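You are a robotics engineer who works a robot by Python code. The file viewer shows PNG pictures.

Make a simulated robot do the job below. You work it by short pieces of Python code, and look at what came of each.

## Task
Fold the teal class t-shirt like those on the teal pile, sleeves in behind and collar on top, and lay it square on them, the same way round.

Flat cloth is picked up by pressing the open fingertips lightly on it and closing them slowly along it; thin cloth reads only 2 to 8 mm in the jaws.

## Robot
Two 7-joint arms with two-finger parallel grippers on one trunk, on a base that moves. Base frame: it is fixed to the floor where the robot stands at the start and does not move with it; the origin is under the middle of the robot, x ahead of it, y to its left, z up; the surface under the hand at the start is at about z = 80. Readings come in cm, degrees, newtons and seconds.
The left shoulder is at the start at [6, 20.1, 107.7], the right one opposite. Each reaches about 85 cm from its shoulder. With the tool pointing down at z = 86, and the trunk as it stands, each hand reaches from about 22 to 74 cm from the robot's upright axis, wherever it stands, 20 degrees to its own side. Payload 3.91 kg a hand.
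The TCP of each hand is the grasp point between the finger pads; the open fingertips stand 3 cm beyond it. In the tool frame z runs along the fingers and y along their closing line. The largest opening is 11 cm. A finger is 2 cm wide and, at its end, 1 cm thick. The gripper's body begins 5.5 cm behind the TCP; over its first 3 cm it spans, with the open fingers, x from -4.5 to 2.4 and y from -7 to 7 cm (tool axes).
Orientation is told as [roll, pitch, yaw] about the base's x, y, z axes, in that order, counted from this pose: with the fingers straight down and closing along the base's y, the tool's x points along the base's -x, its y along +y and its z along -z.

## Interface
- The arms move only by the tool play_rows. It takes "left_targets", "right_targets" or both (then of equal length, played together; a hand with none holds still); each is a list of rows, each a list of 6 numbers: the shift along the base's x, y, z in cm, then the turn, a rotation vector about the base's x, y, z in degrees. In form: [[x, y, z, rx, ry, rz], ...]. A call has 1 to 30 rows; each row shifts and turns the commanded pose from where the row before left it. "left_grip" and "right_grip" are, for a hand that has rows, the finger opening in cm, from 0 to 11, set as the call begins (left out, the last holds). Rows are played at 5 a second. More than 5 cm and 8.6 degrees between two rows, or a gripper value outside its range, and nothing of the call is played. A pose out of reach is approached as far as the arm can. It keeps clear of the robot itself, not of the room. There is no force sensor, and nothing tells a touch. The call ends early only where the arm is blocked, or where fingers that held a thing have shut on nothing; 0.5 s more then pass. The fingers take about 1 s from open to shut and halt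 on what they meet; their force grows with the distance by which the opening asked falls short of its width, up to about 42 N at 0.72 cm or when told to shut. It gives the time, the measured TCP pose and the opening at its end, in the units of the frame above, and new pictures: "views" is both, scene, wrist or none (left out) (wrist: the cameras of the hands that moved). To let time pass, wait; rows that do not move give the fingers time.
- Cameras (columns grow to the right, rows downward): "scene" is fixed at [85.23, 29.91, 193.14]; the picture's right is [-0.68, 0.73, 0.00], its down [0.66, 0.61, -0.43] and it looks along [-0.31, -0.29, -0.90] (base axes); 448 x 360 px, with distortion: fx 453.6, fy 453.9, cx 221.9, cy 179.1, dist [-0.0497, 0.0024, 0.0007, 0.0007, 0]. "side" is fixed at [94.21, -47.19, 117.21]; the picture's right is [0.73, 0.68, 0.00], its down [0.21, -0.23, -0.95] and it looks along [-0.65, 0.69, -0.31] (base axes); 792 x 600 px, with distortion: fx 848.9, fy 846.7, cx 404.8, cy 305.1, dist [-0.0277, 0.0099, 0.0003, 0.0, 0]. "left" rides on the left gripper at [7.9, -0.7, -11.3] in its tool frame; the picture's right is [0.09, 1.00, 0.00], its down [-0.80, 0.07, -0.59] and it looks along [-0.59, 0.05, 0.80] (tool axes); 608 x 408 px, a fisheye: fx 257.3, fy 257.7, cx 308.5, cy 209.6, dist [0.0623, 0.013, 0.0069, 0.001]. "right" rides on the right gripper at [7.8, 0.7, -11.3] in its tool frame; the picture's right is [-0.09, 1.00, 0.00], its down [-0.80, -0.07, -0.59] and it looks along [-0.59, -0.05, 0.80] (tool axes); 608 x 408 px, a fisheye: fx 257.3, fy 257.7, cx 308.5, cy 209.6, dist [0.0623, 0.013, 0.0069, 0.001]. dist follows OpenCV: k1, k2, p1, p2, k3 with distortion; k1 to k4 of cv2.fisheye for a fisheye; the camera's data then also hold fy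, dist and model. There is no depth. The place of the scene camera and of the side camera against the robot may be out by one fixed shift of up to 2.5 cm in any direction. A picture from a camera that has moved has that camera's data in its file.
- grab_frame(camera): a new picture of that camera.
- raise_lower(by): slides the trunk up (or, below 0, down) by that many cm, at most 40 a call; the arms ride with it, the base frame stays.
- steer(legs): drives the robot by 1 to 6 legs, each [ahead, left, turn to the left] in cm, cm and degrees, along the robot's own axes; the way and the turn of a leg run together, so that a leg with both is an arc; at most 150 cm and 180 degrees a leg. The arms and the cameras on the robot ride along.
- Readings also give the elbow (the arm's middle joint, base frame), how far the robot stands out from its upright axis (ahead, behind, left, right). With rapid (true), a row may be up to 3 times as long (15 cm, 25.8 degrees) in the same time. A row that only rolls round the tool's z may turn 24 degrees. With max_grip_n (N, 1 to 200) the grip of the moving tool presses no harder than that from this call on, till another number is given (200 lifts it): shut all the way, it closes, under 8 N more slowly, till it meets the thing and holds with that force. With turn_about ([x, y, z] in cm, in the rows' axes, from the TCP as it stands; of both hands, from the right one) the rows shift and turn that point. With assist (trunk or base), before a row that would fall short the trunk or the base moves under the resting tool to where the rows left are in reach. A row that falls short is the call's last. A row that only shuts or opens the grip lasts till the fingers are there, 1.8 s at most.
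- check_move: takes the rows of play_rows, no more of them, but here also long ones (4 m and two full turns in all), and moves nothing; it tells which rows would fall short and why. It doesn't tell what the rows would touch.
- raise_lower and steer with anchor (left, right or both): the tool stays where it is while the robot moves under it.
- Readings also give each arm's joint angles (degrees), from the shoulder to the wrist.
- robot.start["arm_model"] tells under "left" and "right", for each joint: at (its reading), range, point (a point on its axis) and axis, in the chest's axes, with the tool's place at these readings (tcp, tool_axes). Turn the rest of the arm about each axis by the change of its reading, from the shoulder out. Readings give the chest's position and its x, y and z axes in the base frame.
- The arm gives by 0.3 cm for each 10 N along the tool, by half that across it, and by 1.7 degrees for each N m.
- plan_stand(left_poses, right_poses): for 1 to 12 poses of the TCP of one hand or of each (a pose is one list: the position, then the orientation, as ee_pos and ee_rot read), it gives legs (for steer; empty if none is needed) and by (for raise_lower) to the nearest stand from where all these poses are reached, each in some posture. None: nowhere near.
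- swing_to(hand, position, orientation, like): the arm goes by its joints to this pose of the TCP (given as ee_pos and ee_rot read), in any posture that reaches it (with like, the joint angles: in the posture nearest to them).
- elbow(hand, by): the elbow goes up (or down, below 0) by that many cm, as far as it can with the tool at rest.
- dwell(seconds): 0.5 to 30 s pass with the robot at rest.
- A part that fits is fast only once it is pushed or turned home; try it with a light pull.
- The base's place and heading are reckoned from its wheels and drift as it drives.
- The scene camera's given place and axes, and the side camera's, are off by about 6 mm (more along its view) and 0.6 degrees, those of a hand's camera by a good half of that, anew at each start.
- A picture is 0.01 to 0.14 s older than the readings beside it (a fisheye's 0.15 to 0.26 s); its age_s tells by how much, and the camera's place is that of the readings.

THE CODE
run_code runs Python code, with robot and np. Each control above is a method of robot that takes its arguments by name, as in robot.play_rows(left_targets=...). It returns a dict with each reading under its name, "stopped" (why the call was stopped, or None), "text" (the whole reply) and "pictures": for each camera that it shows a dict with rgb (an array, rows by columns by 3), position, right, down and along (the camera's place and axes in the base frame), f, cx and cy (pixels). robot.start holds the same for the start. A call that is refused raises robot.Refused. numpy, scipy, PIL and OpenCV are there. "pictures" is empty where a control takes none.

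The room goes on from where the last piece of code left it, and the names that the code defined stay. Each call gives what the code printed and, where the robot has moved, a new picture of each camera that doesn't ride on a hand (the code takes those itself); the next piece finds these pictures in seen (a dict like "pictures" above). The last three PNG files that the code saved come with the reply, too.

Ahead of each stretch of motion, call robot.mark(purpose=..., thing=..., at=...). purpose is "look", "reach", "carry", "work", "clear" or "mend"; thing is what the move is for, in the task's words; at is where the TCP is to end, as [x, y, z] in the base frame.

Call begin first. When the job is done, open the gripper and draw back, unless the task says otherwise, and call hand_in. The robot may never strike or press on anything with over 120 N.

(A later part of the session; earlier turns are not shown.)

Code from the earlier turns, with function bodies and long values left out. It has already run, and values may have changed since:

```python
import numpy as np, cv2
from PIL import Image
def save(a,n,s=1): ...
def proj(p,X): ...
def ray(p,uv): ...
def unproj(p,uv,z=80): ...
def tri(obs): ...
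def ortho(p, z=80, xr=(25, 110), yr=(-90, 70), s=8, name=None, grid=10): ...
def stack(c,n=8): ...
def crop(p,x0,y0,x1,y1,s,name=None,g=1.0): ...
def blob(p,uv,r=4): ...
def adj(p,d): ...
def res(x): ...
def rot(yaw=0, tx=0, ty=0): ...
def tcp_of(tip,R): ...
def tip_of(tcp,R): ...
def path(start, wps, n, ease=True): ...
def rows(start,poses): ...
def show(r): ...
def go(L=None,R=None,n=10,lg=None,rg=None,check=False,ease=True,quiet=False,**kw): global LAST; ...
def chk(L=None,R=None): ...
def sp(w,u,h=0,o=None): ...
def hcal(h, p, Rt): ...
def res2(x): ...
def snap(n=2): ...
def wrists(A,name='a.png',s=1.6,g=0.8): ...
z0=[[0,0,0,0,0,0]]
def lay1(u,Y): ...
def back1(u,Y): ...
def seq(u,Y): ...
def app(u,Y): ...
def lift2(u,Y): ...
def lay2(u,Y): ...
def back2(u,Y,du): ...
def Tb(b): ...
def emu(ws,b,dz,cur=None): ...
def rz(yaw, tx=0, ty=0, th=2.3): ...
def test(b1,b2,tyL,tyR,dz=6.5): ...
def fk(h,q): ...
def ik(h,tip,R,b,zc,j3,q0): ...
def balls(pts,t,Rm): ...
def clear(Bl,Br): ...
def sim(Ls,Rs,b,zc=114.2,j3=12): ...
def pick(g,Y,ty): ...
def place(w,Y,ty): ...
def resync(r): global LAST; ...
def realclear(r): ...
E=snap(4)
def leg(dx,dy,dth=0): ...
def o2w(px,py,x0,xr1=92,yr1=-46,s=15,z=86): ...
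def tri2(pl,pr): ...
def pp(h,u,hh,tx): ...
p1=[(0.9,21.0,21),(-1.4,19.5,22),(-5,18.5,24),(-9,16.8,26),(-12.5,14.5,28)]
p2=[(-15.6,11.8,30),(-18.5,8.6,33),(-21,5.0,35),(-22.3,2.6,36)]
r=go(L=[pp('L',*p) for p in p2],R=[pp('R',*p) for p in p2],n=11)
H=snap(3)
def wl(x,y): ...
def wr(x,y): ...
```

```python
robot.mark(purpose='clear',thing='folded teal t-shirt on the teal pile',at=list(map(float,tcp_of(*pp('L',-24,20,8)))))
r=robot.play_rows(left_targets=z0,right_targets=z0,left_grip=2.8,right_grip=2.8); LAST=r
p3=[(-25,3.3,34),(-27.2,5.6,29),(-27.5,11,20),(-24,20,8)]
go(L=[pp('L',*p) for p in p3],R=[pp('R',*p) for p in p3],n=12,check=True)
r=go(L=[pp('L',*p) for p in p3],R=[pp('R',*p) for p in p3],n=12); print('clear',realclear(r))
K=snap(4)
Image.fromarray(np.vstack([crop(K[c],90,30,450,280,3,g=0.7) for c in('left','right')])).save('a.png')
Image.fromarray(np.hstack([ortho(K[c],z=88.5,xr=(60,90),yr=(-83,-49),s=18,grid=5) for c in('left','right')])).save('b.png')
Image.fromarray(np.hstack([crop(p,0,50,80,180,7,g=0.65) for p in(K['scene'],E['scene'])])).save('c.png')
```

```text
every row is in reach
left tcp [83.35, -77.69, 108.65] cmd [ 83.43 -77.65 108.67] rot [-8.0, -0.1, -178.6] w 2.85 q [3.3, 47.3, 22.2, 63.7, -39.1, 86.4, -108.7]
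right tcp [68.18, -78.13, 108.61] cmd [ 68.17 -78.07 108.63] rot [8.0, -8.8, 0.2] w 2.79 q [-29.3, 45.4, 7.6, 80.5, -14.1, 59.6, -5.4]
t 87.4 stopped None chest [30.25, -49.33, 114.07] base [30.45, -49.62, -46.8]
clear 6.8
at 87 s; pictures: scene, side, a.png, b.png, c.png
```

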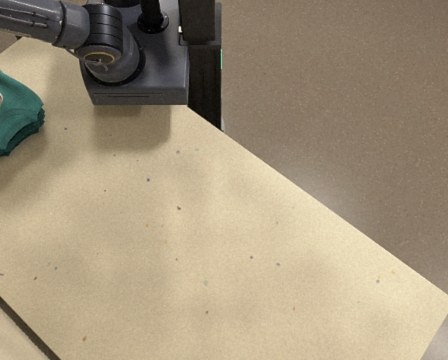

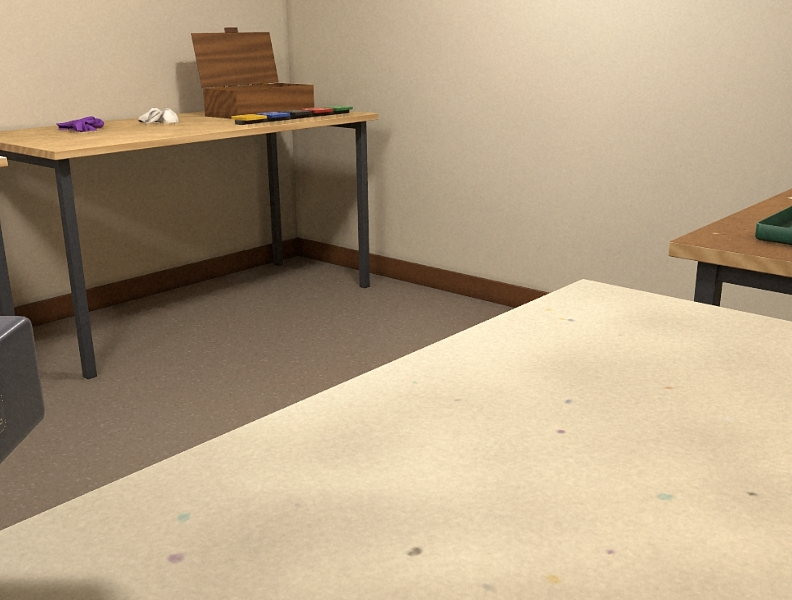

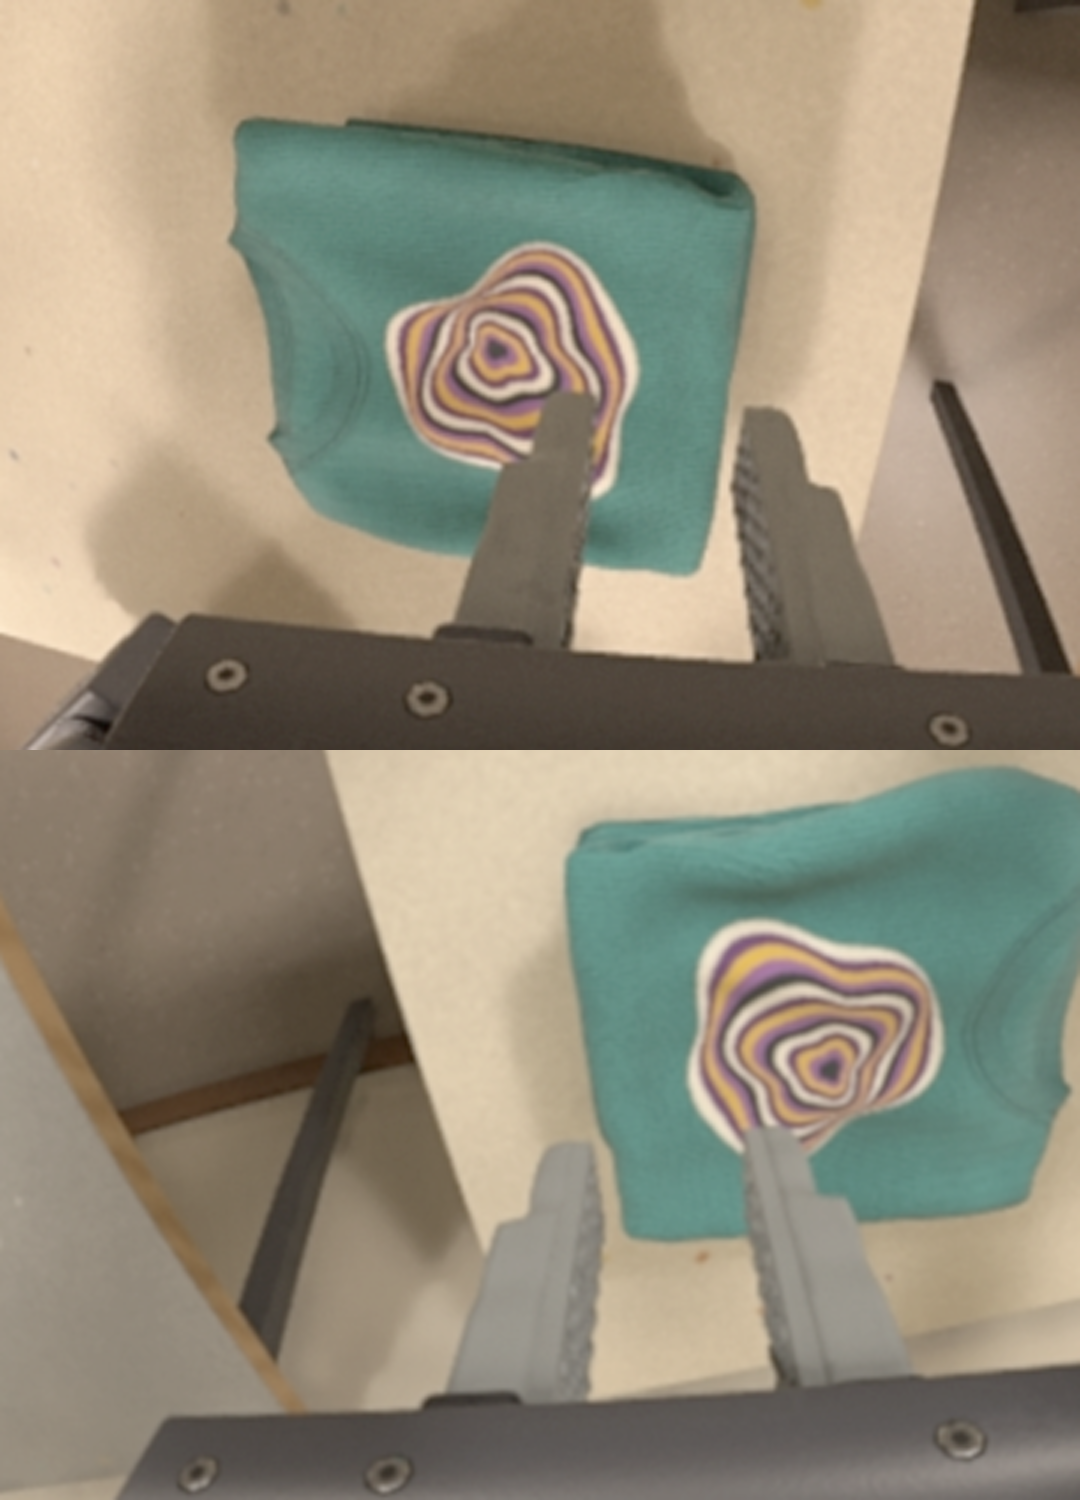

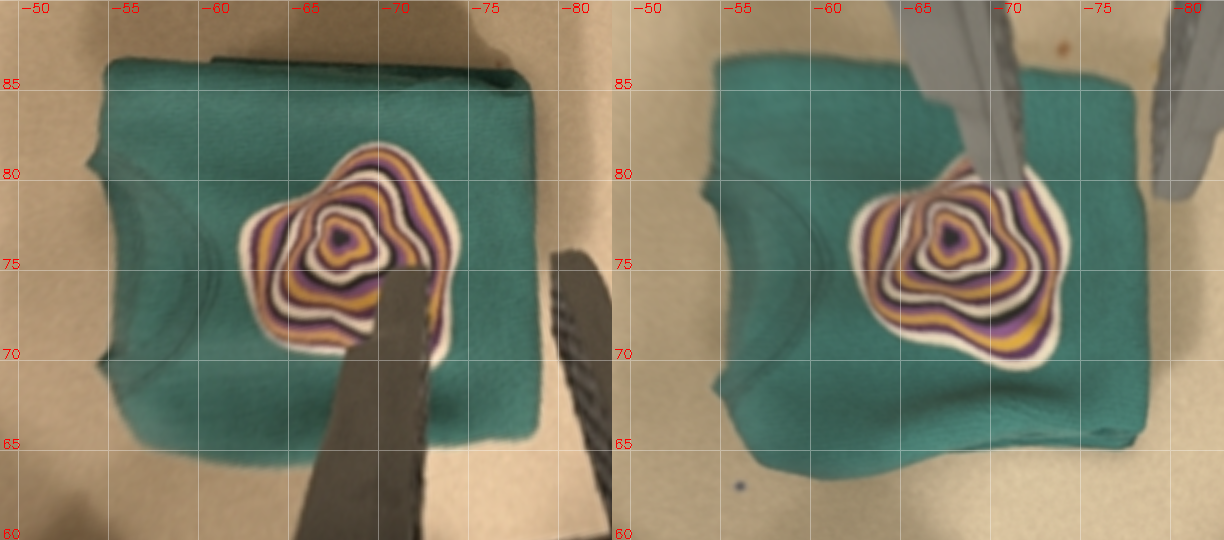

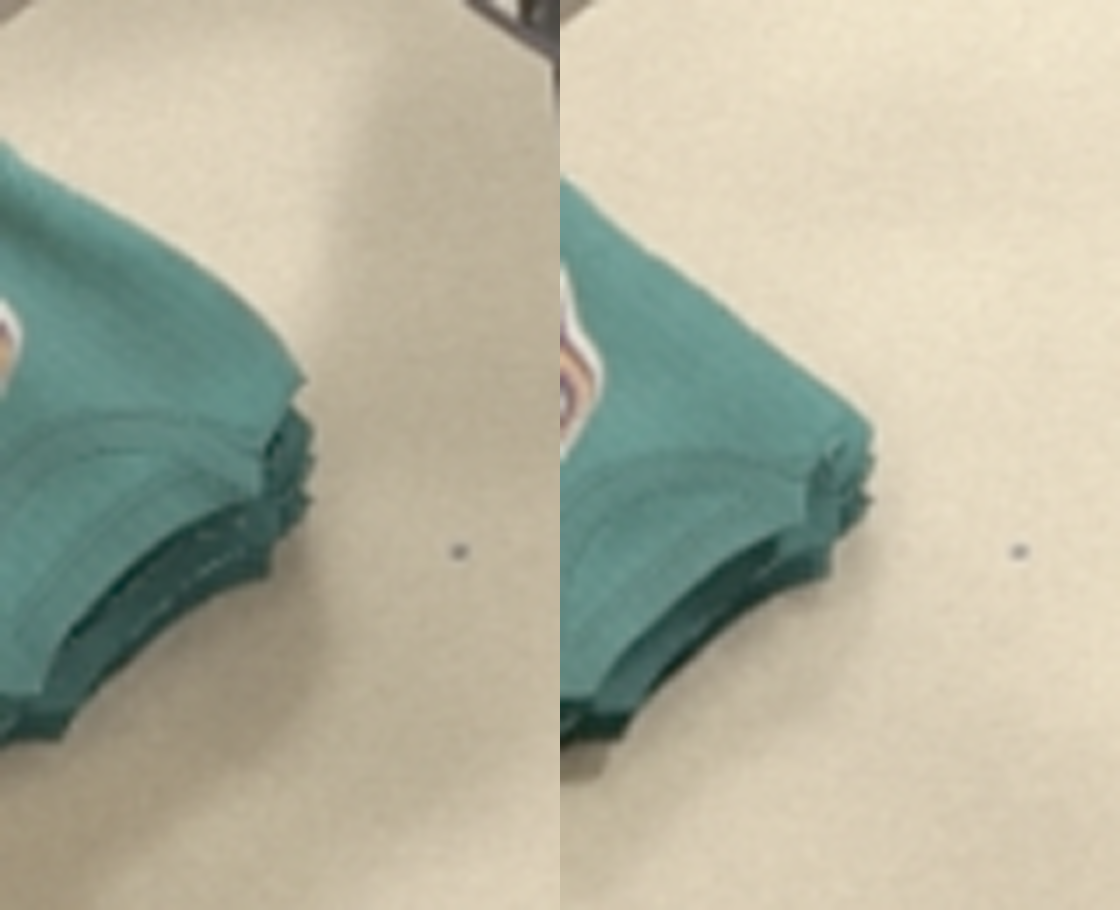

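```python
K=snap(10)
def o2k(px,py,x0): return np.array([90-py/18,-49-(px-x0)/18,88.5])
def tk(pl,pr): X,e=tri([(K['left'],proj(K['left'],o2k(*pl,0))),(K['right'],proj(K['right'],o2k(*pr,612)))]); return X.round(1),round(e[0],2)
for n,a,b in[('print centre',(340,239),(950,238)),('print top',(239,247),(850,246)),('print bottom',(461,240),(1070,243)),('collar front',(220,270),(832,266)),('collar tip far',(86,162),(700,191)),('collar tip near',(96,365),(712,387)),('far shoulder',(106,64),(716,62)),('fold near corner',(536,436),(1144,432)),('fold far corner',(532,92),(1134,92))]:
    print(n,tk(a,b))
def mask(p,z,xr=(58,92),yr=(-84,-48),s=10):
    im=ortho(p,z=z,xr=xr,yr=yr,s=s,grid=0).astype(int); return (im[...,1]-im[...,0]>12)
def outline(im,pts,xr,yr,s,col):
    q=np.array([[(yr[1]-y)*s,(xr[1]-x)*s] for x,y in pts]).round().astype(np.int32); cv2.polylines(im,[q],True,col,1)
pile=[(85.2,-56.2),(85.4,-77),(84,-78.1),(67,-78.1),(66.6,-77.5),(65.6,-57),(69.5,-53.6),(75,-54.8),(80.8,-53.6)]
ims=[]
for c in('left','right'):
    im=ortho(K[c],z=88,xr=(60,90),yr=(-83,-49),s=18,grid=5); outline(im,pile,(60,90),(-83,-49),18,(255,255,0)); ims.append(im)
Image.fromarray(np.hstack(ims)).save('b.png')
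Image.fromarray(np.hstack([crop(K['right'],265,20,490,205,3.4,g=0.8),crop(K['left'],150,50,355,235,3.4,g=0.7)])).save('a.png')
```

```text
print centre (array([ 76.7, -67.9,  88.6]), np.float64(0.05))
print top (array([ 76.3, -62.3,  88.6]), np.float64(0.02))
print bottom (array([ 76.6, -74.5,  88.3]), np.float64(0.08))
collar front (array([ 75.1, -61.3,  88.7]), np.float64(0.01))
collar tip far (array([ 80.5, -52.5,  86.9]), np.float64(0.01))
collar tip near (array([ 68.9, -53.5,  87.2]), np.float64(0.05))
far shoulder (array([ 86.5, -54.9,  88.6]), np.float64(0.04))
fold near corner (array([ 66. , -78.7,  88.7]), np.float64(0.11))
fold far corner (array([ 84.9, -78.3,  88.5]), np.float64(0.28))
at 87 s; pictures: b.png, a.png
```

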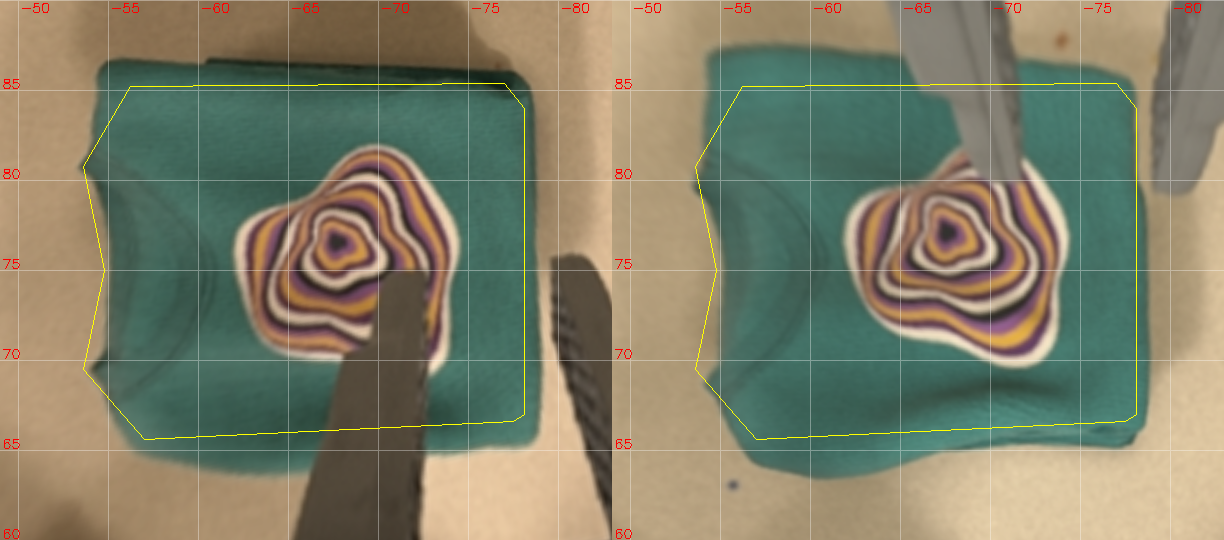

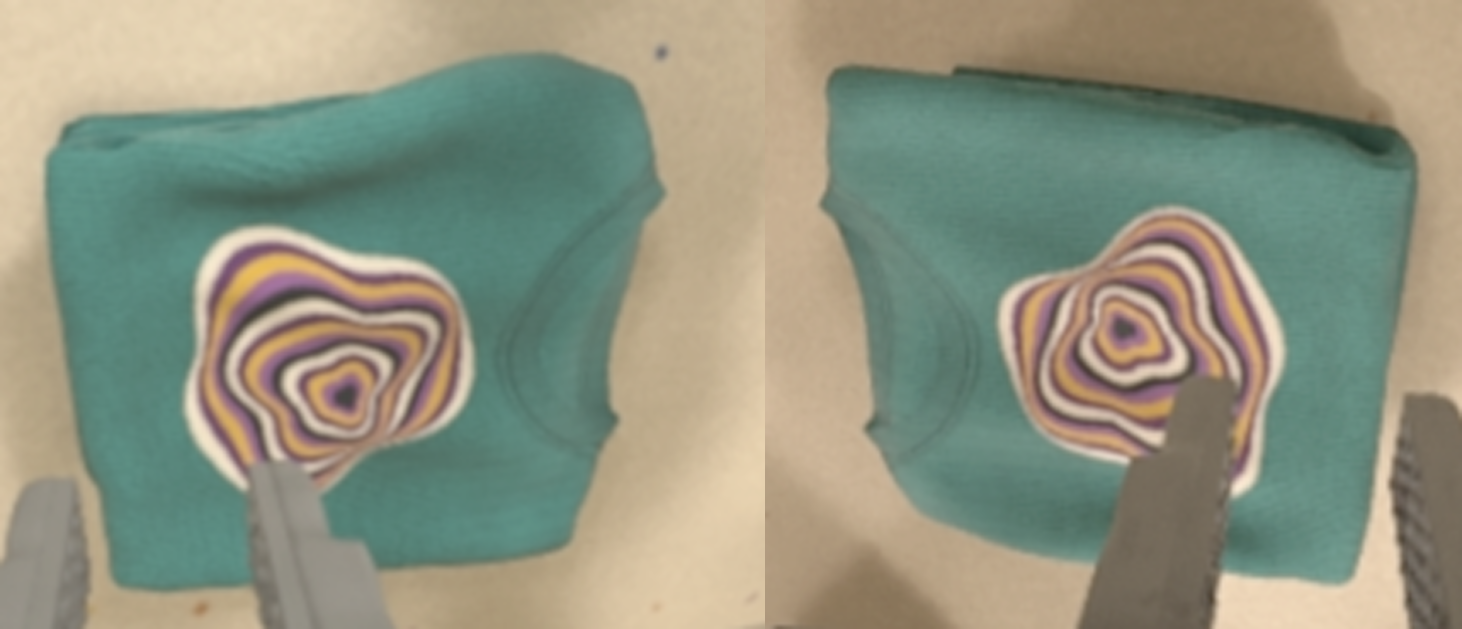

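Request:
hand_in()

```text
Handed in.
```

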